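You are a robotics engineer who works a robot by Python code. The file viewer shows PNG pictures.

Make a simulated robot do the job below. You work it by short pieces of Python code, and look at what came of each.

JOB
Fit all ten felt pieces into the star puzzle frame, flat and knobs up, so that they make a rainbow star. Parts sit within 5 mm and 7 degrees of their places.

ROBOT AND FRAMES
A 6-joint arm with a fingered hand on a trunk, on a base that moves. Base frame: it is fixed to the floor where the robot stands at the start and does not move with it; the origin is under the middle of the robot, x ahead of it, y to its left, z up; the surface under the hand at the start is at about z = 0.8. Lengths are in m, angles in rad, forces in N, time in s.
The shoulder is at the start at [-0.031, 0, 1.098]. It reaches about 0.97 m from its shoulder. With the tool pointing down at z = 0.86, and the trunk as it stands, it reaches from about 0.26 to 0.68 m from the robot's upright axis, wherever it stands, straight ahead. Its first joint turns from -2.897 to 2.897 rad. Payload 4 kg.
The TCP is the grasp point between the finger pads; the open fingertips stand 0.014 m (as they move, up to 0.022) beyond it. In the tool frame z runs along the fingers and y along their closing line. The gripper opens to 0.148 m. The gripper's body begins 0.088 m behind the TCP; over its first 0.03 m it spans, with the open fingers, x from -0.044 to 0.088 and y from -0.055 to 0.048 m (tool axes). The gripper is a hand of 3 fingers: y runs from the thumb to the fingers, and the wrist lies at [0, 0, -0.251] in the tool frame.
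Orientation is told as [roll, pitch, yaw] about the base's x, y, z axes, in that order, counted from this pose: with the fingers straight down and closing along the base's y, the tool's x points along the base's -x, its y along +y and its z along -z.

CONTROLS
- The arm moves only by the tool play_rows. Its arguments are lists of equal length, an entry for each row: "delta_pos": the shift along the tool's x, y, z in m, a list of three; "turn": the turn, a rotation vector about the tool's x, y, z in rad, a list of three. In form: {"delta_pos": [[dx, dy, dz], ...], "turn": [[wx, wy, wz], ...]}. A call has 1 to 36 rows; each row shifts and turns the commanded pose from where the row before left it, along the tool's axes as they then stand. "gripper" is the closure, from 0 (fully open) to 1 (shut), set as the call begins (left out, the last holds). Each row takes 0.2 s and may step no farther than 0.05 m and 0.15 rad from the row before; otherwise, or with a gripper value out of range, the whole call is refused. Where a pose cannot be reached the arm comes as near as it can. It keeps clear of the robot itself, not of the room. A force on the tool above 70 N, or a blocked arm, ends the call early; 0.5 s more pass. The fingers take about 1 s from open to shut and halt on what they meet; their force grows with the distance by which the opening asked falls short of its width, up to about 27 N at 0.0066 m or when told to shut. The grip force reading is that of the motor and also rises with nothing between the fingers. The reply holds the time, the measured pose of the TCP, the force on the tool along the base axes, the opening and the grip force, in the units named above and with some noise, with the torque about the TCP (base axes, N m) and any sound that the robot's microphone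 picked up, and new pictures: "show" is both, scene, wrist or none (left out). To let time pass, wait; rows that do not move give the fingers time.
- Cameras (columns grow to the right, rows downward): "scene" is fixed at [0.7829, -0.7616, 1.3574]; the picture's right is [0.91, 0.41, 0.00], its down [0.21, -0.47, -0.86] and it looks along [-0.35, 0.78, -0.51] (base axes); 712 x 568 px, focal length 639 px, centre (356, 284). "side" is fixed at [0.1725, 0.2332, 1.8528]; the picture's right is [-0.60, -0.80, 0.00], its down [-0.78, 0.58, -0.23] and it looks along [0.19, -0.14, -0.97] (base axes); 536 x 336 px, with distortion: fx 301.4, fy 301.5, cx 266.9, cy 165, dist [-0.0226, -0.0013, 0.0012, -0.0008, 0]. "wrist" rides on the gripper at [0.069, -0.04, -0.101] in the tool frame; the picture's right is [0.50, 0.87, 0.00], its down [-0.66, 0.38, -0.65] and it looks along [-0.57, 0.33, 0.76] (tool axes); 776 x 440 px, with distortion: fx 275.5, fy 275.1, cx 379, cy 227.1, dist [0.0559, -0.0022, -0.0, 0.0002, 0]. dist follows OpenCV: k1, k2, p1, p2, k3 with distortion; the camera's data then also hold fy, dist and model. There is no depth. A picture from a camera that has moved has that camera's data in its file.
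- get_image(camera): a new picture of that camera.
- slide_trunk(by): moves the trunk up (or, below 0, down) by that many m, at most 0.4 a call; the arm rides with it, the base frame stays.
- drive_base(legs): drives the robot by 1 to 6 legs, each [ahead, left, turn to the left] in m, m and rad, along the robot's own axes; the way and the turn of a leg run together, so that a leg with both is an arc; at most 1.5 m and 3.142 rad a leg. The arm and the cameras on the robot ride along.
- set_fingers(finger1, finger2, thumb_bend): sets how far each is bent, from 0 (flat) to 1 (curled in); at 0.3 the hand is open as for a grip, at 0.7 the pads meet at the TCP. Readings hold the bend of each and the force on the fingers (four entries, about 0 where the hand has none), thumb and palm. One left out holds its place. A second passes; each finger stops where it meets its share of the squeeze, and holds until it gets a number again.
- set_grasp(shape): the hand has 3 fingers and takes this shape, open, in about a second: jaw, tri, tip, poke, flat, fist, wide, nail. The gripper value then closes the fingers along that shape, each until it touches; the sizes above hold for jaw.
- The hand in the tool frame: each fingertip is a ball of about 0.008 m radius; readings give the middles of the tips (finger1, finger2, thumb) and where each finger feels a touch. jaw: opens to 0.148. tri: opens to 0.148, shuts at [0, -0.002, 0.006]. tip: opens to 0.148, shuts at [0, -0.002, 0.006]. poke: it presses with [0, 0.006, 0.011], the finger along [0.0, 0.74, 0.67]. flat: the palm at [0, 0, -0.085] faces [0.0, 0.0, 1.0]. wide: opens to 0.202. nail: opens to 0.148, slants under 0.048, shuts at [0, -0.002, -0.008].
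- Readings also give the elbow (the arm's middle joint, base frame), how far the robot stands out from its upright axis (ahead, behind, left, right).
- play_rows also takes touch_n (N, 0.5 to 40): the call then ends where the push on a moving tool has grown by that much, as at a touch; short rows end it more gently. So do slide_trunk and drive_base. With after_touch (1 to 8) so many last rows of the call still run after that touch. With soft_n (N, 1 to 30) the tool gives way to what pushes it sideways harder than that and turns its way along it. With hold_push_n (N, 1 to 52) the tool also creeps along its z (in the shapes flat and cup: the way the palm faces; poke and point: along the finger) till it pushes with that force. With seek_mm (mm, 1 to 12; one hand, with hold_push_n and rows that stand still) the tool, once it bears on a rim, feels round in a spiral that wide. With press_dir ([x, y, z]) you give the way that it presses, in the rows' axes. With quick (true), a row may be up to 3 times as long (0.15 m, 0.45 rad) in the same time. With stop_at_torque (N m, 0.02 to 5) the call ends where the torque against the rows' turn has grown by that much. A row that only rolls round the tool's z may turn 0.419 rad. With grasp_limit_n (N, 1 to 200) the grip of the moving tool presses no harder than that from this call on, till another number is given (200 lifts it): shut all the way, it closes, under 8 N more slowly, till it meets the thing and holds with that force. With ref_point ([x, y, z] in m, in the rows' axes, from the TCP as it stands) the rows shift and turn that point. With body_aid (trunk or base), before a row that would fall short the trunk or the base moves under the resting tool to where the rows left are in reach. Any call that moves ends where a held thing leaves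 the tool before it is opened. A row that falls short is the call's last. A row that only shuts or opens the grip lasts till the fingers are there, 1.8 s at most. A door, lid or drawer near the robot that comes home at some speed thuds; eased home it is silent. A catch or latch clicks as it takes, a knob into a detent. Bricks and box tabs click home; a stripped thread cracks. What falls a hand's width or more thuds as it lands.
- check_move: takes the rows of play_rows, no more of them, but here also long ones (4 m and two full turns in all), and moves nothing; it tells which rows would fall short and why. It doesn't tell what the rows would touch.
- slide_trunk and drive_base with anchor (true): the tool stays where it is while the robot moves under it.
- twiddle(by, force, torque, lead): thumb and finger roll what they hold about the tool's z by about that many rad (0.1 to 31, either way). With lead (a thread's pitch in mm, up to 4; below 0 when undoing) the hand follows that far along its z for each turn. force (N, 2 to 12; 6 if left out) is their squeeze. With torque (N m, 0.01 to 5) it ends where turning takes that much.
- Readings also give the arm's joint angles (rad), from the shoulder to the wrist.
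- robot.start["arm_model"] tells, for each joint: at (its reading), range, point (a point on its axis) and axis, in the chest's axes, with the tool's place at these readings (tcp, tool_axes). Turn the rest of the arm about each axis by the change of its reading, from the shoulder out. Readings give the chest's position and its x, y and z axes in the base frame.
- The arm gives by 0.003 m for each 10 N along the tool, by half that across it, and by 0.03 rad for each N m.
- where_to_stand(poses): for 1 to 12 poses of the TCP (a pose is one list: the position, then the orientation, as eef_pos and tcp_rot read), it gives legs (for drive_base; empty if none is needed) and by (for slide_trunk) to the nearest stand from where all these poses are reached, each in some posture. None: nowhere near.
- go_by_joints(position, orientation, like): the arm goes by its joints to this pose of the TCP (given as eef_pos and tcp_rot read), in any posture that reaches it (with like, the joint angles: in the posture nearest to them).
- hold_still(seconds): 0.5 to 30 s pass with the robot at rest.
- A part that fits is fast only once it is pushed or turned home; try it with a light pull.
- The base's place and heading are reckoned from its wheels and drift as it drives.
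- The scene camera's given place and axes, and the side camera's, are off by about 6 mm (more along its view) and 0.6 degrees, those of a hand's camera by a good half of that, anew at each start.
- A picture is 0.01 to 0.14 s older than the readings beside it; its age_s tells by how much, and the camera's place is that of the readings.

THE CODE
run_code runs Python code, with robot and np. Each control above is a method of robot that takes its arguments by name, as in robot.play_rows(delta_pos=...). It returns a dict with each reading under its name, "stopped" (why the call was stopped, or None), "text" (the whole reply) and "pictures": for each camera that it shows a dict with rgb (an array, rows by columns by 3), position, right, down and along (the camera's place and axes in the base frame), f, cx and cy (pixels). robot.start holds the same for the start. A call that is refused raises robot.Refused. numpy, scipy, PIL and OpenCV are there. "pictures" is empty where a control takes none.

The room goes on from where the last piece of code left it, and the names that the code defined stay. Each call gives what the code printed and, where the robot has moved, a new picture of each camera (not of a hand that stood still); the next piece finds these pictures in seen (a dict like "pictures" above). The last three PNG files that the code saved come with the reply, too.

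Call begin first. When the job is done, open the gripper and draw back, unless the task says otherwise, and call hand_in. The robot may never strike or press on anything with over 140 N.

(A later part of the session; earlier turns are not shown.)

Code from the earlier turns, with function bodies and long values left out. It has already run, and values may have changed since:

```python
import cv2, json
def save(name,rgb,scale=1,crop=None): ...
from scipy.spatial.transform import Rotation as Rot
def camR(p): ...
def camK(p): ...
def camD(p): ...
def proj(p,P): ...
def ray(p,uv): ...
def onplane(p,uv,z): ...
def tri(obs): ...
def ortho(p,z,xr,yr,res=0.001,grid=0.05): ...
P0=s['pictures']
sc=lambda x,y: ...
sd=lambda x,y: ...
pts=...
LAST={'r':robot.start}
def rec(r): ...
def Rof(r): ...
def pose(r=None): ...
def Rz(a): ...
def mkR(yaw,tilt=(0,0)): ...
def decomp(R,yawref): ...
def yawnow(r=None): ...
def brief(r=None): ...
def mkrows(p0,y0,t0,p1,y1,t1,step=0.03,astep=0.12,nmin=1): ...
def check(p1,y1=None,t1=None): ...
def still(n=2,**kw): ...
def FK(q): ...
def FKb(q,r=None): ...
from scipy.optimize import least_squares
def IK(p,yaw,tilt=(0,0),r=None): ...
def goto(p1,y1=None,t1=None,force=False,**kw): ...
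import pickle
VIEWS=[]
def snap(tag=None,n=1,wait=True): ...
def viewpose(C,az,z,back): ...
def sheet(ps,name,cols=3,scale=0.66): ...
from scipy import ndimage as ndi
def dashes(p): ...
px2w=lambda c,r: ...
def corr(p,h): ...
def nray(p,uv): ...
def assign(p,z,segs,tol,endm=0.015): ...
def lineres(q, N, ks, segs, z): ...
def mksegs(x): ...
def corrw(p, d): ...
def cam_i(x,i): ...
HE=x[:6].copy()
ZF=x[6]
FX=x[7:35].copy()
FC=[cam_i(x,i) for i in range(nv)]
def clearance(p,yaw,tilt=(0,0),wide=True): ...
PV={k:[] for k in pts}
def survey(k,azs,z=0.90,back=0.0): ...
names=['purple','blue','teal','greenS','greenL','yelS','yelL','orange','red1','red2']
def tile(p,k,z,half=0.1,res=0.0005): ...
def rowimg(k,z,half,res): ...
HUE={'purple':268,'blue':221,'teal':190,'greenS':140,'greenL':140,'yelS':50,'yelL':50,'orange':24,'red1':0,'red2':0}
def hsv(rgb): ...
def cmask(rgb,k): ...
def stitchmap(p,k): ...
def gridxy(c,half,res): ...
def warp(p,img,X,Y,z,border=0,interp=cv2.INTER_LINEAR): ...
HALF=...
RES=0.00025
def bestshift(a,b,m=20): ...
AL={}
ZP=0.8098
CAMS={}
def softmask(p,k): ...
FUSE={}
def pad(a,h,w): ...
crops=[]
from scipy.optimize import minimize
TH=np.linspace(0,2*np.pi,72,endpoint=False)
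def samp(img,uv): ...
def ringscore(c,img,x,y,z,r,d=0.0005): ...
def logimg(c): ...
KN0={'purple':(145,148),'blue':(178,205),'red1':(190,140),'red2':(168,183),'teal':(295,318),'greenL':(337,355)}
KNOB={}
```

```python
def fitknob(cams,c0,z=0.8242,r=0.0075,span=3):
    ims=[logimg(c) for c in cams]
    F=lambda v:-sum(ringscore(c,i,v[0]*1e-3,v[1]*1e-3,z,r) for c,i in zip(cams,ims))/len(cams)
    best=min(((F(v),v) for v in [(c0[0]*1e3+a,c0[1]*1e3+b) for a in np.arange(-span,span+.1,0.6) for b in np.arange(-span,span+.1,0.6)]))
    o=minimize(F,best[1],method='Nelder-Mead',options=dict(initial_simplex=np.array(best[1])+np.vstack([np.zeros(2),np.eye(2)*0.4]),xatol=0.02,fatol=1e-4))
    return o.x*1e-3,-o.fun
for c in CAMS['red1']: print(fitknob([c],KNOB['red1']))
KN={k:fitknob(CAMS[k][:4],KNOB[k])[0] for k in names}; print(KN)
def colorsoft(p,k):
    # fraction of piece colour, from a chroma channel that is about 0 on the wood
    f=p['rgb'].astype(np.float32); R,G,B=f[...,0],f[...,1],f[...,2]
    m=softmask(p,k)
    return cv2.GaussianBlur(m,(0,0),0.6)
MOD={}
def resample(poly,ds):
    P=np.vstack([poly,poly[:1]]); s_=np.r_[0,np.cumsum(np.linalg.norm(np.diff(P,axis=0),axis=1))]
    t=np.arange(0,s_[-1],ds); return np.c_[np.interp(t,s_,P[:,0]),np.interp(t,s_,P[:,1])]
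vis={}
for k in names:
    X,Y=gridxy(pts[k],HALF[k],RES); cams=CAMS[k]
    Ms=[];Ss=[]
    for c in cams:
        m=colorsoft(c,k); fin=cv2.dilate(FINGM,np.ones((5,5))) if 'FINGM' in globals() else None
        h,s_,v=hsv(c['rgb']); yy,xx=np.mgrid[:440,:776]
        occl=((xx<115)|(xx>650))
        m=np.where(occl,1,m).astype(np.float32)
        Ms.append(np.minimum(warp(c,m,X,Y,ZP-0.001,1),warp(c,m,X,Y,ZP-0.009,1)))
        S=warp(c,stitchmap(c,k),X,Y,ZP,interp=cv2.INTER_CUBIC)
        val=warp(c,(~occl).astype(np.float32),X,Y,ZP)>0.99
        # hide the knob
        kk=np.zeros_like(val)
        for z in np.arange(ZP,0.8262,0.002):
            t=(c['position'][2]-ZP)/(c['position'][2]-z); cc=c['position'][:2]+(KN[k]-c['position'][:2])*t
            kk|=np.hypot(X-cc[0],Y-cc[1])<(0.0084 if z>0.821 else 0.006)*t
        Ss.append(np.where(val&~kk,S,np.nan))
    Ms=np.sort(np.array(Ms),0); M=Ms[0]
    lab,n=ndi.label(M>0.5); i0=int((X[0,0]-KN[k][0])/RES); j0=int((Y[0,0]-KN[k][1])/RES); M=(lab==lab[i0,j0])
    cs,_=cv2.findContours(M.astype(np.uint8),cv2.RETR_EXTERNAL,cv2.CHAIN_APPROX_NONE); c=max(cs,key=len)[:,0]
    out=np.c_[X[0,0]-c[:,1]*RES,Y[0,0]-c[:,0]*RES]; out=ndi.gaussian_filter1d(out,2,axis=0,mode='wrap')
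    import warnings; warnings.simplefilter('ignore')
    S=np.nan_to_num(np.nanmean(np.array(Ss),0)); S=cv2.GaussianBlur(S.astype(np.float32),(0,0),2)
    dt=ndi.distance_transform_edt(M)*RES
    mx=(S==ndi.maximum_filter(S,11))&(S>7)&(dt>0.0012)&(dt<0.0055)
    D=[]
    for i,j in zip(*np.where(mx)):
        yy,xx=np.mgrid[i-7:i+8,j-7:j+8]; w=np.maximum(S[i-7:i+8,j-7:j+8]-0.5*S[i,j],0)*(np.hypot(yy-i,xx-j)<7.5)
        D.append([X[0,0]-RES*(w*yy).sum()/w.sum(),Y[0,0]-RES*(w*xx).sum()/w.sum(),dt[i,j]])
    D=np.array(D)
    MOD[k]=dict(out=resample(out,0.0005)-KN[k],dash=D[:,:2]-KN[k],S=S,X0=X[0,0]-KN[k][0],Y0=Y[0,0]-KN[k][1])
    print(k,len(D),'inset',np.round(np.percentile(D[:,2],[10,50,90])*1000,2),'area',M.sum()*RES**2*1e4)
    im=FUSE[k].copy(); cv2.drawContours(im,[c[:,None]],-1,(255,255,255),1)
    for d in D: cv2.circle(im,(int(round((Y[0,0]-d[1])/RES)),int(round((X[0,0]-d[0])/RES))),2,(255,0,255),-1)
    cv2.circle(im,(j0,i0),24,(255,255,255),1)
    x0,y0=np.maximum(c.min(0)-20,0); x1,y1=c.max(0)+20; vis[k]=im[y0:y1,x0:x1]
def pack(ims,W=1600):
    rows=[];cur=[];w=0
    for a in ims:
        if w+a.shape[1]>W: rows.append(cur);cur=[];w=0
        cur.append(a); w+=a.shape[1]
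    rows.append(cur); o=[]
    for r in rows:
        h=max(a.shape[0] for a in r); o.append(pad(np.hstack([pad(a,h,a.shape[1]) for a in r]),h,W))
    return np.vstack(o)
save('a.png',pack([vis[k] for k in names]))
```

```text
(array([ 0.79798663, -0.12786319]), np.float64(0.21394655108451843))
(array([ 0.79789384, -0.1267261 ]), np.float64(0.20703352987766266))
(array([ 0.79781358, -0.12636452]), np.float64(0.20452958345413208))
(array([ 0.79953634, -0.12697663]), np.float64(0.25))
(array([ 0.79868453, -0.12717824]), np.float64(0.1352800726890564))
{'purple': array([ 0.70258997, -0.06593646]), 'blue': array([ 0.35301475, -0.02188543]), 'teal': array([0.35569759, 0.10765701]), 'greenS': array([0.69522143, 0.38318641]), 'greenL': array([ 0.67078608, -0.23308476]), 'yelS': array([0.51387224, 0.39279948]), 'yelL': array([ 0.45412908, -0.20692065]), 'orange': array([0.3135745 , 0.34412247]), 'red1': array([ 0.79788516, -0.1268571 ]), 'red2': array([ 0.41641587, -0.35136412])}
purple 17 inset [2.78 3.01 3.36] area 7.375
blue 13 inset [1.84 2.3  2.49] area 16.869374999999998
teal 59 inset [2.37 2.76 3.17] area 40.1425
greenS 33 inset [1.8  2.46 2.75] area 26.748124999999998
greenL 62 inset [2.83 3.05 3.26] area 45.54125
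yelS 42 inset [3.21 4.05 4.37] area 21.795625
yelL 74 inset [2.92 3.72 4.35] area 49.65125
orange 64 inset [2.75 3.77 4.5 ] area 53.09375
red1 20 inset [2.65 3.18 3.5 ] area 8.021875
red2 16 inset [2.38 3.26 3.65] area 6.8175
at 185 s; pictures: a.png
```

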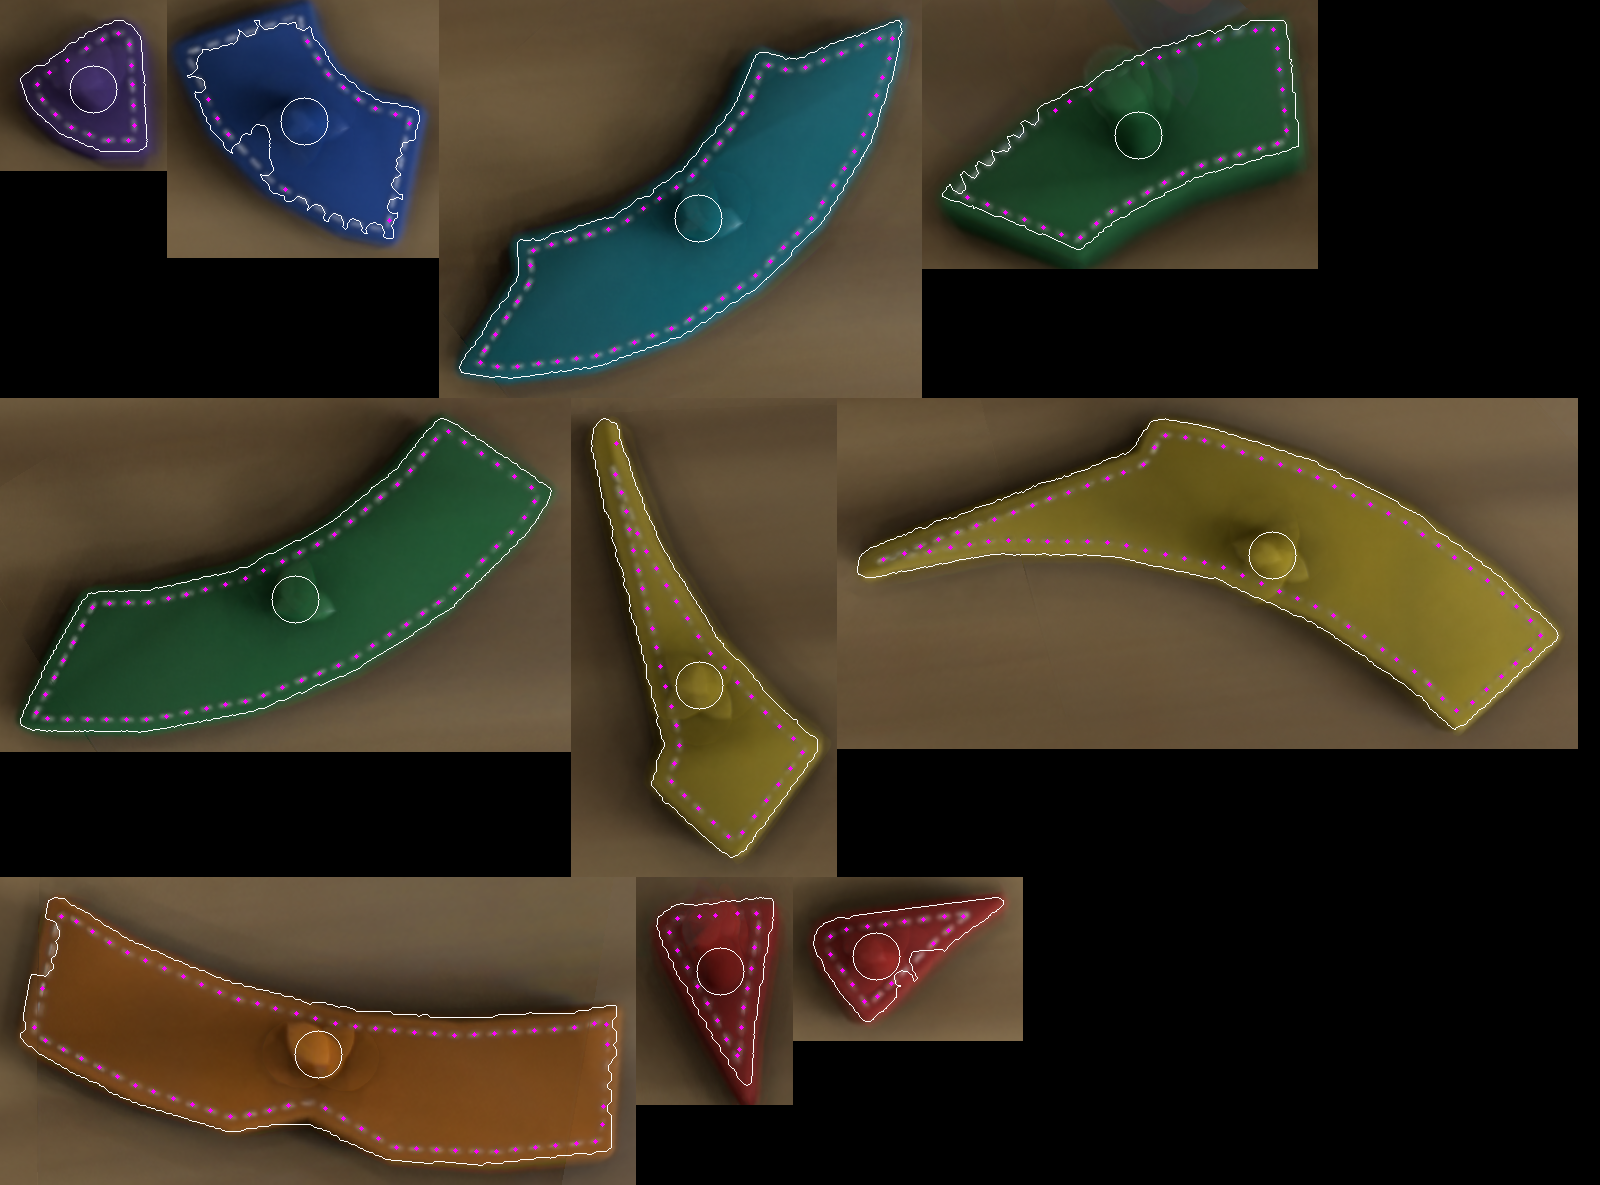

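```python
CL={'purple':((93,89),[(36,83),(110,34),(122,32),(131,40),(134,140),(100,140),(62,118)]),
'blue':((304,121),[(193,50),(302,15),(313,50),(338,85),(372,108),(411,117),(389,228),(340,217),(280,186),(232,140),(208,98)]),
'teal':((698,218),[(479,364),(531,283),(531,250),(612,229),(690,181),(740,120),(764,65),(798,70),(896,35),(870,120),(818,211),(760,273),(680,327),(590,357),(520,367)]),
'greenS':((1138,135),[(958,193),(1030,128),(1100,84),(1190,48),(1277,28),(1287,140),(1200,168),(1140,198),(1078,240)]),
'greenL':((295,599),[(34,718),(96,603),(160,602),(250,578),(330,537),(385,493),(443,428),(540,494),(510,535),(440,602),(350,660),(250,700),(140,720)]),
'yelS':((699,685),[(612,460),(650,555),(700,637),(745,693),(805,749),(736,841),(670,781),(681,748)]),
'yelL':((1272,555),[(877,562),(1146,462),(1158,435),(1230,448),(1320,481),(1410,525),(1480,574),(1542,636),(1458,712),(1380,651),(1300,602),(1220,568),(1110,543),(1000,540),(930,551)]),
'orange':((318,1054),[(59,913),(140,958),(230,994),(340,1023),(460,1035),(540,1032),(607,1023),(602,1140),(495,1152),(388,1146),(313,1102),(233,1117),(130,1083),(34,1030)]),
'red1':((720,971),[(668,930),(676,918),(759,912),(754,960),(738,1062)]),
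'red2':((876,956),[(828,952),(830,936),(846,928),(973,912),(920,952),(868,1005)])}
def area(P): return 0.5*np.sum(P[:,0]*np.roll(P[:,1],-1)-P[:,1]*np.roll(P[:,0],-1))
def sdist(P,Q,full=False):
    # signed distance of points Q to ccw polygon P (negative inside)
    A=P;B=np.roll(P,-1,0);E=B-A
    W=Q[:,None]-A[None]; t=np.clip((W*E).sum(2)/(E*E).sum(1),0,1)
    Dv=W-t[...,None]*E; d=np.linalg.norm(Dv,axis=2); i=d.argmin(1); dm=d[np.arange(len(Q)),i]
    cr=((A[None,:,1]>Q[:,None,1])!=(B[None,:,1]>Q[:,None,1]))&(Q[:,None,0]<A[None,:,0]+(Q[:,None,1]-A[None,:,1])*E[None,:,0]/np.where(E[None,:,1]==0,1e-12,E[None,:,1]))
    sg=np.where(cr.sum(1)%2==1,-1,1)
    return (dm*sg,i) if full else dm*sg
def offsetpoly(P,d,lim=4):
    E=np.roll(P,-1,0)-P; E/=np.linalg.norm(E,axis=1,keepdims=True); N=np.c_[E[:,1],-E[:,0]]; out=[]
    for i in range(len(P)):
        n0,n1=N[i-1],N[i]; m=(n0+n1)/(1+n0@n1); L=np.linalg.norm(m)
        if L>lim and np.cross(E[i-1],E[i])*d>0:
            u=m/L; e=(lim-n0@u)/(E[i-1]@u); out+= [P[i]+d*(n0+e*E[i-1]),P[i]+d*(n1-e*E[i])]
        else: out.append(P[i]+d*m)
    return np.array(out)
for k in names:
    kc,V=CL[k]; V=np.array(V,float)-kc; P=np.c_[-V[:,1],-V[:,0]]*RES
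    if area(P)<0: P=P[::-1]
    m=MOD[k]; S=m['S']; loc=ndi.maximum_filter(S,13)
    ii,jj=np.where((S>0.6*loc)&(loc>4)); Q=np.c_[m['X0']-ii*RES,m['Y0']-jj*RES]; w=S[ii,jj]/loc[ii,jj]-0.6
    ok=abs(sdist(P,Q))<0.0016; Q=Q[ok]; w=np.sqrt(w[ok])
    o=least_squares(lambda v:np.r_[sdist(v.reshape(-1,2),Q)*w/0.0004,(v-P.ravel())/0.001],P.ravel(),x_scale=0.001)
    m['st']=P=o.x.reshape(-1,2)
    mx=(S==ndi.maximum_filter(S,13))&(S>4); D=[]
    for i,j in zip(*np.where(mx)):
        if min(i,j)<8 or max(i,j)>len(S)-9: continue
        yy,xx=np.mgrid[i-7:i+8,j-7:j+8]; w=np.maximum(S[i-7:i+8,j-7:j+8]-0.5*S[i,j],0)*(np.hypot(yy-i,xx-j)<7.5)
        D.append([m['X0']-RES*(w*yy).sum()/w.sum(),m['Y0']-RES*(w*xx).sum()/w.sum()])
    D=np.array(D); m['dash']=D[abs(sdist(P,D))<0.0007]
    print(k,len(m['dash']),np.round(sdist(P,m['dash']).std()*1e3,2))
# edge profile on the far side (towards which the camera looks), where the top edge is the silhouette
for k in ('blue','teal','greenL','orange','yelL'):
    P=MOD[k]['st']; E=np.roll(P,-1,0)-P; Ls=np.linalg.norm(E,axis=1); N=np.c_[E[:,1],-E[:,0]]/Ls[:,None]; res=[]
    for c in CAMS[k]:
        for i in range(len(P)):
            mid=KN[k]+P[i]+E[i]/2; tn=(mid-c['position'][:2])@N[i]/(c['position'][2]-ZP)
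            if Ls[i]<0.015 or abs(tn)>0.2: continue
            ds=np.arange(0.0015,0.0065,0.0001); ts=np.linspace(0.2,0.8,20)
            W=KN[k]+P[i]+ts[:,None,None]*E[i]+ds[None,:,None]*N[i]
            uv=proj(c,np.dstack([W,np.full(W.shape[:2],ZP-0.002)]))
            if uv[...,1].min()<3: continue
            pr=samp(c['rgb'].astype(np.float32),uv).mean(0); ch=pr/pr.sum(1,keepdims=True); u=(ch-ch[-1])@(ch[3]-ch[-1]); u/=u[3]
            res.append((round(tn,2),round(1e3*ds[np.argmax((u<0.5)&(ds>0.002))],1)))
    print(k,[(float(a),float(b)) for a,b in sorted(res)])
```

```text
purple 17 0.2
blue 34 0.08
teal 59 0.12
greenS 41 0.17
greenL 62 0.08
yelS 41 0.15
yelL 73 0.15
orange 71 0.11
red1 20 0.14
red2 18 0.07
blue [(-0.2, 5.1), (-0.1, 4.6), (-0.04, 4.2), (-0.04, 4.5), (0.08, 4.5), (0.11, 4.4)]
teal [(-0.19, 4.8), (-0.19, 5.2), (-0.05, 4.1), (-0.02, 4.7), (-0.01, 4.0), (0.03, 4.7), (0.06, 3.9), (0.1, 4.4), (0.14, 4.1), (0.18, 4.7)]
greenL [(-0.2, 4.7), (-0.09, 4.9), (-0.07, 4.8), (-0.03, 3.9), (0.02, 3.8), (0.02, 4.6), (0.1, 4.0), (0.11, 4.1), (0.11, 4.3), (0.17, 4.5), (0.2, 4.0)]
orange [(-0.15, 5.1), (-0.14, 5.4), (-0.07, 4.8), (-0.07, 5.1), (-0.07, 5.1), (-0.03, 5.0), (-0.02, 5.5), (-0.01, 4.7), (0.0, 4.6), (0.06, 4.9), (0.07, 5.2), (0.08, 4.4), (0.09, 5.0), (0.11, 4.4), (0.14, 4.8), (0.15, 5.0), (0.18, 4.5), (0.19, 4.3), (0.19, 4.8), (0.2, 5.3)]
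yelL [(-0.18, 5.3), (-0.15, 4.8), (-0.14, 4.8), (-0.08, 4.7), (-0.03, 4.4), (0.04, 5.7), (0.13, 4.7)]
at 185 s; pictures: none, as the robot has not moved
```

```python
STAR=FX[8:].reshape(10,2).copy(); SQ=FX[:8].reshape(4,2).copy()
if area(STAR)<0: STARc=STAR[::-1].copy()
else: STARc=STAR.copy()
P=STARc; E=np.roll(P,-1,0)-P; Ls=np.linalg.norm(E,axis=1); N=np.c_[E[:,1],-E[:,0]]/Ls[:,None]; res=[]
for c in FC:
    for i in range(10):
        mid=P[i]+E[i]/2; tn=(mid-c['position'][:2])@N[i]/(c['position'][2]-ZF)
        if np.linalg.norm(np.r_[mid,ZF]-c['position'])>0.28: continue
        ds=np.arange(0.002,0.013,0.0001); ts=np.linspace(0.25,0.75,20)
        W=P[i]+ts[:,None,None]*E[i]-ds[None,:,None]*N[i]
        uv=proj(c,np.dstack([W,np.full(W.shape[:2],ZF)]))
        if uv[...,1].min()<3: continue
        pr=samp(c['rgb'].astype(np.float32),uv).mean(0)[:,0]; g=np.gradient(ndi.gaussian_filter1d(pr,2)); g[ds<0.0025]=0
        res.append((tn,1e3*ds[g.argmax()]))
res=np.array(sorted(res))
for lo in np.arange(-0.6,1.0,0.15):
    m=(res[:,0]>lo)&(res[:,0]<lo+0.15)
    if m.any(): print(round(res[m,0].mean(),2),m.sum(),res[m,1].mean().round(2),res[m,1].std().round(2))
def R2(a): return np.array([[np.cos(a),-np.sin(a)],[np.sin(a),np.cos(a)]])
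def xf(P,v): return P@R2(v[2]).T+v[:2]
# concentric arcs in each piece's own frame
ARC={'purple':([],[4,5,6,0]),'blue':([1,2,3,4,5],[6,7,8,9,10,0]),'teal':([2,3,4,5,6],[8,9,10,11,12,13,14,0]),'greenS':([5,6,7,8],[0,1,2,3,4]),'greenL':([1,2,3,4,5,6],[7,8,9,10,11,12,0]),'yelS':([0,1,2,3,4],[5,6]),'yelL':([8,9,10,11,12,13,14,0],[2,3,4,5,6,7]),'orange':([0,1,2,3,4,5,6],[7,8,9,11,12,13])}
CEN={}
for k,(a,b) in ARC.items():
    kc,V=CL[k]; V=np.array(V,float)-kc; P0_=np.c_[-V[:,1],-V[:,0]]*RES; P=MOD[k]['st']
    if area(P0_)<0: P=P[::-1]
    def cf(Q): 
        s_=np.linalg.lstsq(np.c_[2*Q,np.ones(len(Q))],(Q**2).sum(1),rcond=None)[0]; return s_[:2]
    c0=cf(P[b] if len(b)>len(a) else P[a])
    def f(c): 
        return np.concatenate([np.linalg.norm(P[i]-c,axis=1)-np.linalg.norm(P[i]-c,axis=1).mean() for i in (a,b) if len(i)])
    c=least_squares(f,c0,x_scale=0.001).x; CEN[k]=c
    print(k,[round(1e3*np.linalg.norm(P[i]-c,axis=1).mean(),1) for i in (a,b) if len(i)],round(1e3*np.linalg.norm(c),1))
```

```text
-0.31 1 4.9 0.0
-0.21 20 5.32 0.24
-0.1 6 5.33 0.24
0.06 8 5.72 0.34
0.24 9 6.93 0.25
0.37 12 7.75 0.35
0.54 4 9.0 0.19
0.66 5 9.74 0.4
0.97 3 11.63 0.26
purple [np.float64(22.0)] 10.6
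blue [np.float64(31.6), np.float64(60.5)] 43.9
teal [np.float64(69.6), np.float64(98.8)] 78.7
greenS [np.float64(111.2), np.float64(140.4)] 124.3
greenL [np.float64(106.8), np.float64(136.0)] 116.5
yelS [np.float64(150.9), np.float64(179.9)] 158.1
yelL [np.float64(146.2), np.float64(175.3)] 153.1
orange [np.float64(184.6), np.float64(213.7)] 193.1
at 185 s; pictures: none, as the robot has not moved
```

```python
HOLE=offsetpoly(STARc,-0.005)
STS={k:np.vstack([MOD[k]['st'],resample(MOD[k]['st'],0.004)]) for k in names}
# straight edges that face the frame are found by closeness; coarse search first
RB={'purple':(None,0.0225),'blue':(0.0316,0.0606),'teal':(0.0697,0.0988),'greenS':(0.1078,0.137),'greenL':(0.1078,0.137),'yelS':(0.1462,0.1753),'yelL':(0.1462,0.1753),'orange':(0.1845,0.2136)}
def arcidx(k):
    kc,V=CL[k]; V=np.array(V,float)-kc; P0_=np.c_[-V[:,1],-V[:,0]]*RES; P=MOD[k]['st']
    if area(P0_)<0: P=P[::-1]
    return P[ARC[k][0]],P[ARC[k][1]]
for k in RB:
    a,b=arcidx(k)
    CEN[k]=least_squares(lambda c:np.r_[np.linalg.norm(a-c,axis=1)-(RB[k][0] or 0),np.linalg.norm(b-c,axis=1)-RB[k][1]],CEN[k],x_scale=0.001).x
gx,gy=np.meshgrid(np.arange(0.40,0.85,0.001),np.arange(-0.08,0.35,0.001),indexing='ij')
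SDG=sdist(HOLE,np.c_[gx.ravel(),gy.ravel()]).reshape(gx.shape)
def sdh(Q): return ndi.map_coordinates(SDG,[(Q[...,0]-0.40)/0.001,(Q[...,1]+0.08)/0.001],order=1,mode='nearest')
def cost_tip(Cc,az):
    tot=0; sol={}
    for k in ('blue','teal','orange','yelL'):
        Q=STS[k]-CEN[k]; a0=az-np.arctan2(-CEN[k][1],-CEN[k][0]); A=a0+np.arange(-0.6,0.6,0.005)
        W=Cc+np.stack([Q[:,0]*np.cos(A)[:,None]-Q[:,1]*np.sin(A)[:,None],Q[:,0]*np.sin(A)[:,None]+Q[:,1]*np.cos(A)[:,None]],-1)
        c=(np.maximum(sdh(W)+0.005,0)**2).sum(1); tot+=c.min(); sol[k]=A[c.argmin()]
    return tot,sol
ctr=HOLE.mean(0)
for t in range(0,10,2):
    T=STAR[t]; u=(ctr-T)/np.linalg.norm(ctr-T); az=np.arctan2(u[1],u[0])
    best=min(((cost_tip(T+u*a+np.array([-u[1],u[0]])*b,az)[0],a,b) for a in np.arange(0.008,0.04,0.002) for b in np.arange(-0.006,0.0061,0.002)))
    print(t//2,np.round(T,3),best)
```

```text
0 [0.766 0.147] (np.float64(2.4981178828166586e-05), np.float64(0.022), np.float64(0.002))
1 [ 0.682 -0.003] (np.float64(0.00024387527775174107), np.float64(0.02), np.float64(0.006))
2 [0.506 0.04 ] (np.float64(0.0002249616742847067), np.float64(0.014), np.float64(0.0))
3 [0.486 0.211] (np.float64(8.248625696386755e-06), np.float64(0.028), np.float64(-0.002))
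4 [0.651 0.263] (np.float64(0.0005849751143426889), np.float64(0.01), np.float64(0.0))
at 185 s; pictures: none, as the robot has not moved
```

```python
def midpts(P,ds=0.004,m=0.003):
    out=[]
    for a,b in zip(P,np.roll(P,-1,0)):
        L=np.linalg.norm(b-a)
        if L>2*m:
            n=max(1,int((L-2*m)/ds)); t=(m+(np.arange(n)+0.5)/n*(L-2*m))/L; out.append(a+t[:,None]*(b-a))
    return np.vstack(out)
def layout(t,a,b):
    T=STAR[2*t]; u=(ctr-T)/np.linalg.norm(ctr-T); az=np.arctan2(u[1],u[0]); Cc=T+u*a+np.array([-u[1],u[0]])*b
    L={}
    def place(k,A): return np.r_[Cc-R2(A)@CEN[k],A]
    _,sol=cost_tip(Cc,az)
    for k in ('blue','teal','orange'): L[k]=place(k,sol[k])
    L['purple']=place('purple',az-np.arctan2(-CEN['purple'][1],-CEN['purple'][0]))
    for k,sg in (('yelL',1),('yelS',-1),('greenL',-1),('greenS',1)):
        # push along the ring towards its own end until the frame stops it
        a0=az-np.arctan2(-CEN[k][1],-CEN[k][0]); best=None
        for A in a0+sg*np.arange(0,1.0,0.004):
            d=sdh(xf(STS[k],place(k,A))).max()
            if d<-0.003: best=A
        if best is None: best=min(a0+sg*np.arange(0,1.0,0.004),key=lambda A:sdh(xf(STS[k],place(k,A))).max())
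        L[k]=place(k,best)
    return L,Cc
def redfit(k,ti,Cc):
    T=STAR[2*ti]; u=(ctr-T)/np.linalg.norm(ctr-T); Q=midpts(MOD[k]['st'],0.002,0.001); best=None
    for A in np.arange(0,2*np.pi,0.3):
        f=lambda v:np.minimum(abs(sdh(xf(Q,v))+0.0053),abs(np.linalg.norm(xf(Q,v)-Cc,axis=1)-0.2228))+np.maximum(sdh(xf(Q,v))+0.0053,0)
        o=least_squares(f,np.r_[T+u*0.035,A],x_scale=[0.001,0.001,0.05])
        if best is None or o.cost<best.cost: best=o
    return best.x,np.sqrt(2*best.cost/len(Q))
def mutual(L):
    MP={k:midpts(MOD[k]['st']) for k in names}
    x=np.r_[np.concatenate([L[k] for k in names]),0.0092,0.0053]
    for it in range(3):
        W={k:xf(MOD[k]['st'],x[3*i:3*i+3]) for i,k in enumerate(names)}; asg=[]
        for i,k in enumerate(names):
            Q=xf(MP[k],x[3*i:3*i+3]); P=W[k]; _,ei=sdist(P,Q,True); E=(np.roll(P,-1,0)-P)[ei]; Nn=np.c_[E[:,1],-E[:,0]]/np.linalg.norm(E,axis=1)[:,None]
            Dm=np.array([sdist(W[j],Q+Nn*0.009) if j!=k else np.full(len(Q),9) for j in names]+[-sdist(HOLE,Q+Nn*0.0055)])
            asg.append(Dm.argmin(0))
        def f(x):
            W=[xf(MOD[k]['st'],x[3*i:3*i+3]) for i,k in enumerate(names)]; r=[]
            for i,k in enumerate(names):
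                Q=xf(MP[k],x[3*i:3*i+3])
                for j in np.unique(asg[i]):
                    q=Q[asg[i]==j]; r.append((sdist(W[j],q)-x[30]) if j<10 else (-sdist(HOLE,q)-x[31]))
            return np.concatenate(r)*1e3
        o=least_squares(f,x,loss='soft_l1',f_scale=0.3,x_scale=np.r_[[0.001,0.001,0.02]*10,0.001,0.001],max_nfev=25); x=o.x
    return {k:x[3*i:3*i+3] for i,k in enumerate(names)},x[30:],o.fun
COL={'purple':(150,70,220),'blue':(50,90,255),'teal':(20,180,200),'greenS':(40,190,80),'greenL':(40,160,60),'yelS':(230,210,40),'yelL':(210,190,30),'orange':(240,130,30),'red1':(240,40,40),'red2':(220,30,60)}
def drawlay(L,res=0.00035):
    X0,Y0=0.775,0.275; im=np.zeros((int(0.3/res),int(0.29/res),3),np.uint8)
    tp=lambda P:(np.c_[(Y0-P[:,1])/res,(X0-P[:,0])/res]*16).round().astype(np.int32)
    cv2.fillPoly(im,[tp(HOLE)],(255,255,255),cv2.LINE_AA,4)
    for k in L:
        cv2.fillPoly(im,[tp(xf(offsetpoly(MOD[k]['st'],0.004,2.5),L[k]))],COL[k],cv2.LINE_AA,4)
        cv2.polylines(im,[tp(xf(MOD[k]['st'],L[k]))],True,(0,0,0),1,cv2.LINE_AA,4)
        cv2.circle(im,tuple(tp(L[k][None,:2])[0].tolist()),int(0.0075/res*16),(0,0,0),1,cv2.LINE_AA,4)
    return im
LAY={}
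for t,a,b in ((3,0.028,-0.002),(0,0.022,0.002)):
    L,Cc=layout(t,a,b); tips=[(t+2)%5,(t+3)%5]
    rf={(k,ti):redfit(k,ti,Cc) for k in('red1','red2') for ti in tips}; print({a:round(b[1]*1e3,2) for a,b in rf.items()})
    i=0 if rf['red1',tips[0]][1]+rf['red2',tips[1]][1]<rf['red1',tips[1]][1]+rf['red2',tips[0]][1] else 1
    L['red1']=rf['red1',tips[i]][0]; L['red2']=rf['red2',tips[1-i]][0]
    L,g,r=mutual(L); print(t,g,r.std(),np.percentile(abs(r),[50,90,99])); LAY[t]=L
save('a.png',np.hstack([drawlay(LAY[3]),drawlay(LAY[0])]))
```

```text
{('red1', 0): np.float64(1.98), ('red1', 1): np.float64(1.16), ('red2', 0): np.float64(0.67), ('red2', 1): np.float64(0.75)}
3 [0.00882053 0.00534289] 0.38650827287721673 [0.06667175 0.27028038 1.4455171 ]
{('red1', 2): np.float64(2.0), ('red1', 3): np.float64(0.42), ('red2', 2): np.float64(0.89), ('red2', 3): np.float64(1.2)}
0 [0.00862893 0.00537166] 0.7050973913692282 [0.20289487 0.86562346 2.71480224]
at 185 s; pictures: a.png
```

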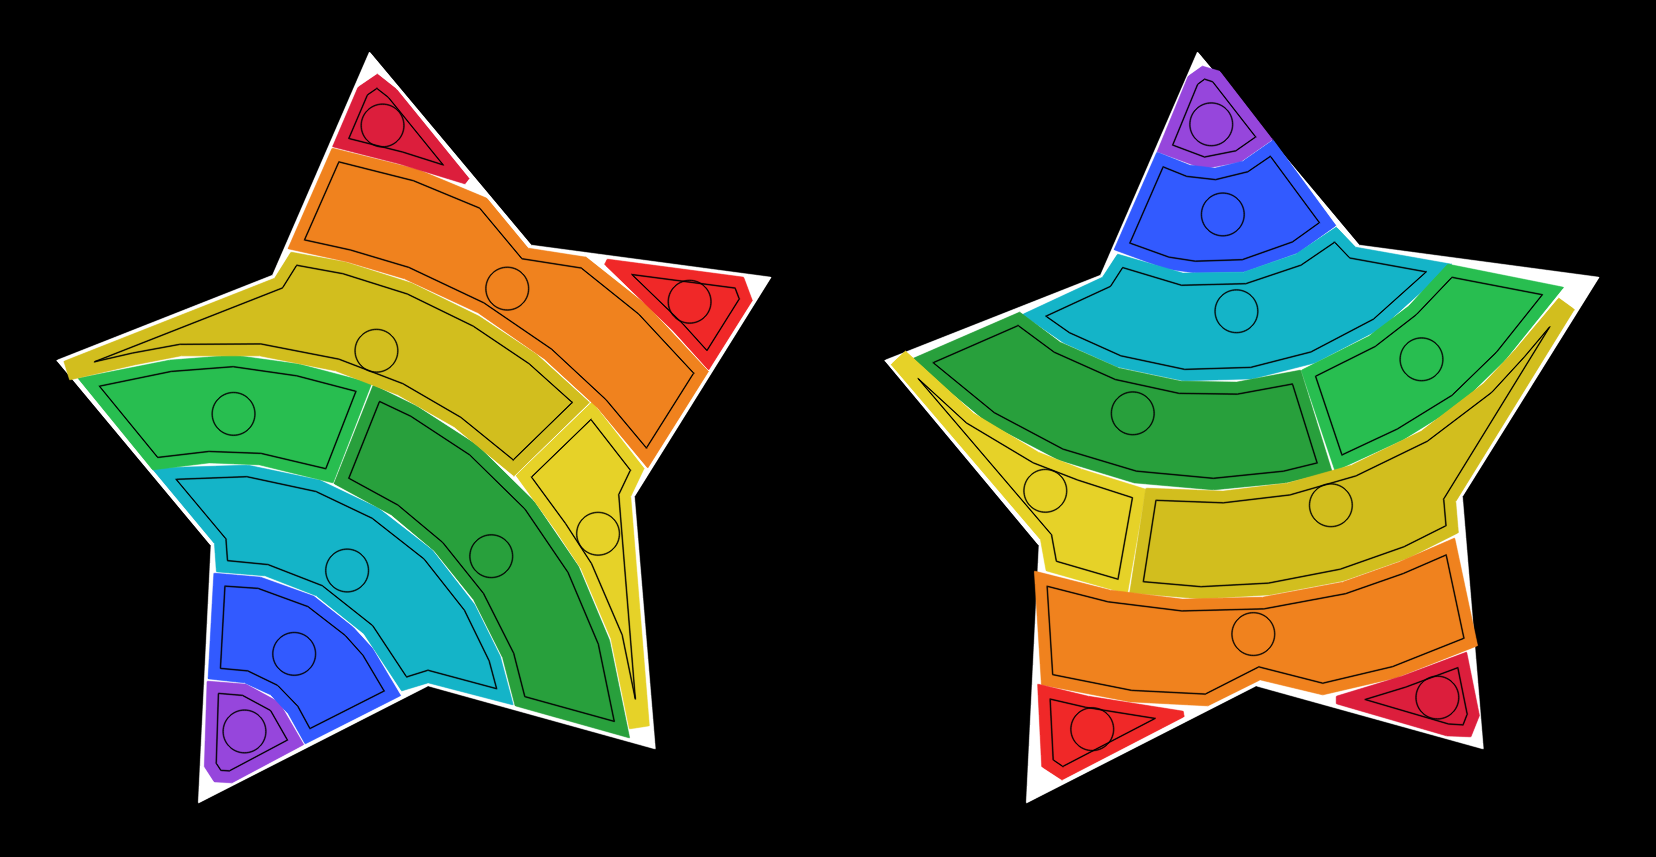

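```python
TGT=LAY[3]
for k in names: print(k,np.round(KN[k],4),'->',np.round(TGT[k][:2],4),'rot',round((TGT[k][2]+np.pi)%(2*np.pi)-np.pi,3))
pickle.dump((MOD,KN,TGT,HE,ZF,FX),open('model.pkl','wb'))
SEGS=mksegs(FX)
def Tmat(R,p):
    T=np.eye(4);T[:3,:3]=R;T[:3,3]=p;return T
def Tcam(c):
    U,_,Vt=np.linalg.svd(camR(c).T); return Tmat(U@Vt,c['position'])
def withT(c,T):
    q=dict(c); q['position']=T[:3,3].copy(); q['right'],q['down'],q['along']=T[:3,:3].T.copy(); return q
Ts=[np.linalg.inv(Tmat(Rof(p['r']),p['r']['eef_pos']))@Tcam(corr(p,HE)) for p in VIEWS]
TTC=Tmat(Rot.from_matrix([T[:3,:3] for T in Ts]).mean().as_matrix(),np.mean([T[:3,3] for T in Ts],0)); print(TTC,np.std([T[:3,3] for T in Ts],0))
TCT=np.linalg.inv(TTC)
DRIFT={'T':np.eye(4)}   # map <- readings
def locframe(p,tols=(0.004,0.0015,0.0008),sp=0.0015,sr=0.002,verbose=False):
    c0=withT(p,DRIFT['T']@Tcam(corr(p,HE))); d=np.zeros(6); uv=dashes(p); Nall=nray(p,uv)
    for tol in tols:
        c=corrw(c0,d); W=onplane(c,uv,ZF); ok=ray(c,uv)[:,2]<-0.35; ks=[];ix=[]
        for k,(a,b) in enumerate(SEGS):
            L=np.linalg.norm(b-a); t=(b-a)/L; n=np.array([-t[1],t[0]]); s_=(W[:,:2]-a)@t; dd=(W[:,:2]-a)@n
            i=np.where(ok&(s_>0.014)&(s_<L-0.014)&(abs(dd)<tol))[0]; ks+=[k]*len(i); ix+=list(i)
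        ks=np.array(ks); N=Nall[ix]
        o=least_squares(lambda d:np.r_[lineres(corrw(c0,d),N,ks,SEGS,ZF)/0.25,d[:3]/sp,d[3:]/sr],d,loss='soft_l1',f_scale=1.5,x_scale=0.001); d=o.x
    c=corrw(c0,d); cov=np.linalg.inv(o.jac.T@o.jac)
    c['info']='frame n=%d rms=%.2fpx d=%s'%(len(ks),o.fun[:-6].std()*0.25,np.round(d*1e3,1)); c['n']=len(ks); c['sd']=np.sqrt(np.diag(cov))
    if verbose: print(c['info'])
    return c
def row(dw,dr=(0,0,0),n=1,**kw):
    _,R=pose()
    return rec(robot.play_rows(delta_pos=[(R.T@np.array(dw,float)/n).tolist()]*n,turn=[(R.T@np.array(dr,float)/n).tolist()]*n,**kw))
r=rec(robot.set_grasp(shape='tip')); still(3,gripper=0.86)
goto([0.60,0.13,0.86],-0.5,(0,0))
def meas(lbl):
    p=snap('t'); VIEWS.pop(); c=locframe(p); T=Tcam(c)@TCT; e=np.array(LAST['r']['eef_pos'])
    print(lbl,np.round(e*1e3,1),np.round(T[:3,3]*1e3,2),'diff',np.round((T[:3,3]-e)*1e3,1),'yaw %.4f %.4f'%(yawnow()[0],decomp(T[:3,:3],-0.5)[0]),c['n'])
meas('0')
for d in [(0.5,0,0)]*3+[(-0.5,0,0)]*3+[(0,0.5,0)]*4+[(0,-0.5,0)]*4+[(0,0,-5)]*2:
    row(np.array(d)*1e-3); meas(d)
```

```text
purple [ 0.7026 -0.0659] -> [0.5192 0.1896] rot 3.057
blue [ 0.353  -0.0219] -> [0.5463 0.1722] rot -2.995
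teal [0.3557 0.1077] -> [0.5755 0.1537] rot 1.894
greenS [0.6952 0.3832] -> [0.6303 0.1934] rot -0.502
greenL [ 0.6708 -0.2331] -> [0.5805 0.1032] rot 1.788
yelS [0.5139 0.3928] -> [0.5884 0.0659] rot 2.988
yelL [ 0.4541 -0.2069] -> [0.6524 0.1434] rot 0.025
orange [0.3136 0.3441] -> [0.6742 0.0976] rot 2.791
red1 [ 0.7979 -0.1269] -> [0.6696 0.0338] rot -2.203
red2 [ 0.4164 -0.3514] -> [0.7313 0.1413] rot -1.02
[[ 0.4998078  -0.65269997 -0.5693636   0.06621471]
 [ 0.86613063  0.3790279   0.32581526 -0.03764615]
 [ 0.00314508 -0.65598826  0.75476454 -0.09960864]
 [ 0.          0.          0.          1.        ]] [0.00091652 0.00109637 0.00092682]
t 191.0 pos [0.5994, 0.1308, 0.86] yaw -0.500 tilt [ 0.    -0.001] F [-0.2, -1.0, 0.2] w 0.0194 gf 0.1 q [-0.239, 0.654, 0.0, 1.557, -0.052, 0.78, -0.799] 
0 [599.1 130.7 860.4] [600.08 132.75 860.58] diff [1.  2.1 0.2] yaw -0.5000 -0.4983 4
(0.5, 0, 0) [600.5 131.4 860.5] [599.   132.47 861.23] diff [-1.5  1.1  0.7] yaw -0.5000 -0.4957 5
(0.5, 0, 0) [600.5 131.3 860.5] [599.2  132.35 861.01] diff [-1.3  1.   0.5] yaw -0.5000 -0.4982 4
(0.5, 0, 0) [600.3 132.7 859.5] [601.29 131.95 861.7 ] diff [ 1.  -0.8  2.2] yaw -0.5000 -0.4969 5
(-0.5, 0, 0) [600.2 132.7 859.5] [601.29 131.92 861.71] diff [ 1.1 -0.8  2.2] yaw -0.5000 -0.4971 5
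(-0.5, 0, 0) [600.2 132.7 859.5] [603.72 130.17 857.95] diff [ 3.5 -2.5 -1.6] yaw -0.5000 -0.5078 6
(-0.5, 0, 0) [600.2 132.7 859.5] [601.29 131.91 861.67] diff [ 1.1 -0.8  2.2] yaw -0.5000 -0.4973 5
(0, 0.5, 0) [600.2 132.7 859.5] [603.73 130.17 857.94] diff [ 3.5 -2.5 -1.6] yaw -0.5000 -0.5078 6
(0, 0.5, 0) [599.8 131.8 861.2] [599.54 133.33 860.31] diff [-0.3  1.5 -0.9] yaw -0.5000 -0.4987 4
(0, 0.5, 0) [599.8 131.9 861.2] [599.4  133.47 860.57] diff [-0.4  1.6 -0.6] yaw -0.5000 -0.4963 5
(0, 0.5, 0) [598.6 133.3 860.4] [607.67 135.53 856.2 ] diff [ 9.1  2.2 -4.2] yaw -0.5000 -0.4984 5
(0, -0.5, 0) [599.6 133.9 859.3] [602.05 132.25 861.96] diff [ 2.4 -1.6  2.7] yaw -0.5000 -0.4993 5
(0, -0.5, 0) [599.6 133.9 859.3] [599.28 133.52 860.57] diff [-0.3 -0.4  1.3] yaw -0.5000 -0.4963 5
(0, -0.5, 0) [601.  132.6 860.7] [601.23 132.15 861.64] diff [ 0.2 -0.5  0.9] yaw -0.5000 -0.4987 5
(0, -0.5, 0) [600.1 131.8 860.1] [599.13 132.41 860.56] diff [-1.   0.6  0.5] yaw -0.5000 -0.4971 5
(0, 0, -5) [599.  131.6 856. ] [604.45 134.52 854.33] diff [ 5.5  2.9 -1.7] yaw -0.5000 -0.4959 5
(0, 0, -5) [599.9 131.8 848.4] [599.04 131.88 850.23] diff [-0.9  0.1  1.8] yaw -0.5000 -0.4982 3
at 203 s; pictures: scene, wrist, side
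```

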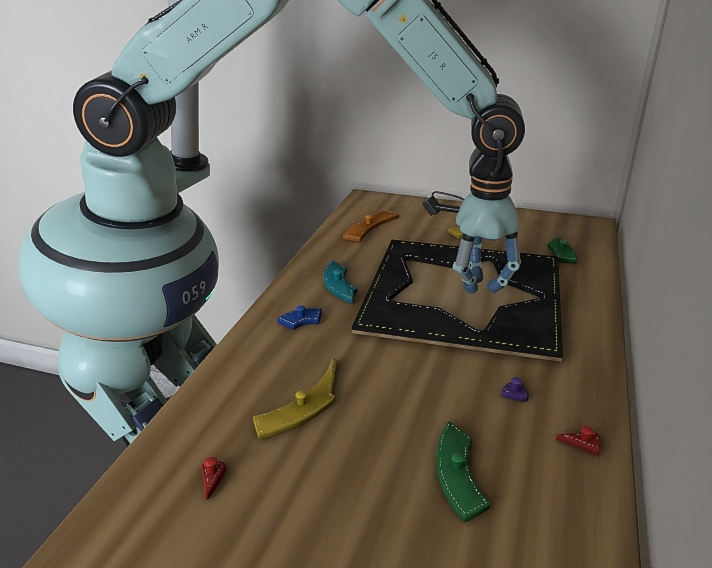

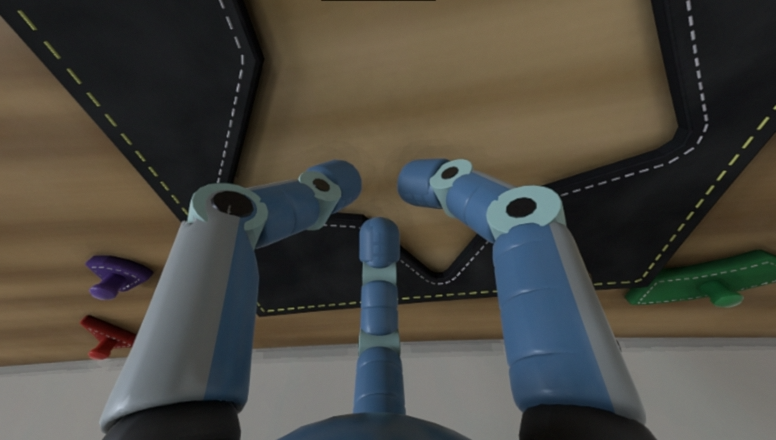

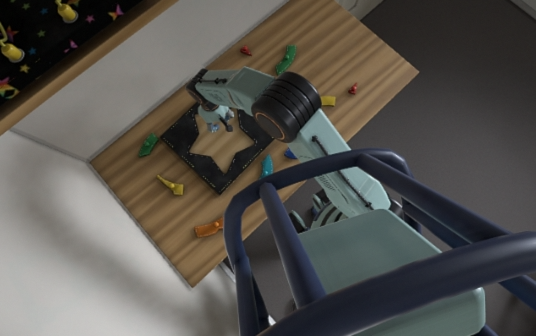

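```python
print(LAST['r']['text'])
goto([0.52,0.15,0.97],-0.5,(0,0))
r=rec(robot.set_grasp(shape='wide')); print(r['text'][-300:])
p=snap('frame2',2); c=corr(p,HE)
save('a.png',np.hstack([ortho(c,ZF,(0.36,0.84),(-0.1,0.38),0.0006),ortho(FC[17],ZF,(0.36,0.84),(-0.1,0.38),0.0006)]))
sc_=robot.get_image(camera='scene')['pictures']['scene']
save('b.png',cv2.addWeighted(sc_['rgb'],0.5,P0['scene']['rgb'],0.5,0),2,(180,180,640,540))
```

```text
time: 203.0
eef_pos: [0.5999, 0.1318, 0.8484]
tcp_rot: [0.001, -0.003, -0.5]
force: [-0.3, 0.4, -1.1]
mean force: [-0.12, 0.23, -0.01]
ft_torque: [0.0, 0.0, 0.0]
grip_width: 0.0194
grasp_force: 0.1
shape: tip
bend: [0.65, 0.64, 0.65]
finger forces: [0.0, 0.1, 0.0, 0.0, 0.1, 0.1]
fingertips: [[0.0173, 0.009, 0.0058], [-0.0161, 0.0085, 0.0058], [-0.001, -0.0184, 0.0065]]
joint angles: [-0.237, 0.674, 0.0, 1.557, -0.054, 0.759, -0.799]
elbow: [0.341, 0.0622, 1.3232]
joints allow a turn about the tool's z of: [3.665, -2.094]
trunk travel left (down, up): [-0.25, 0.067]
robot x, y, heading: [0.0784, -0.0003, -0.001]
stands out: [0.581, 0.293, 0.35, 0.26]
chest position: [0.0186, 0.0005, 1.1032]
chest axes: [[0.988, -0.0015, -0.1542], [0.0015, 1.0, 0.0], [0.1542, -0.0002, 0.988]]
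t 204.5 pos [0.5199, 0.1497, 0.971] yaw -0.498 tilt [-0.002 -0.005] F [-0.1, -0.3, -0.4] w 0.0194 gf 0.0 q [-0.325, 0.325, 0.0, 1.792, -0.066, 0.874, -0.709] 
876, -0.71]
elbow: [0.2473, 0.049, 1.4125]
trunk travel left (down, up): [-0.25, 0.067]
robot x, y, heading: [0.0784, -0.0003, -0.001]
stands out: [0.557, 0.293, 0.35, 0.26]
chest position: [0.0186, 0.0005, 1.1032]
chest axes: [[0.988, -0.0015, -0.1542], [0.0015, 1.0, 0.0], [0.1542, -0.0002, 0.988]]
at 206 s; pictures: scene, wrist, side, a.png, b.png
```

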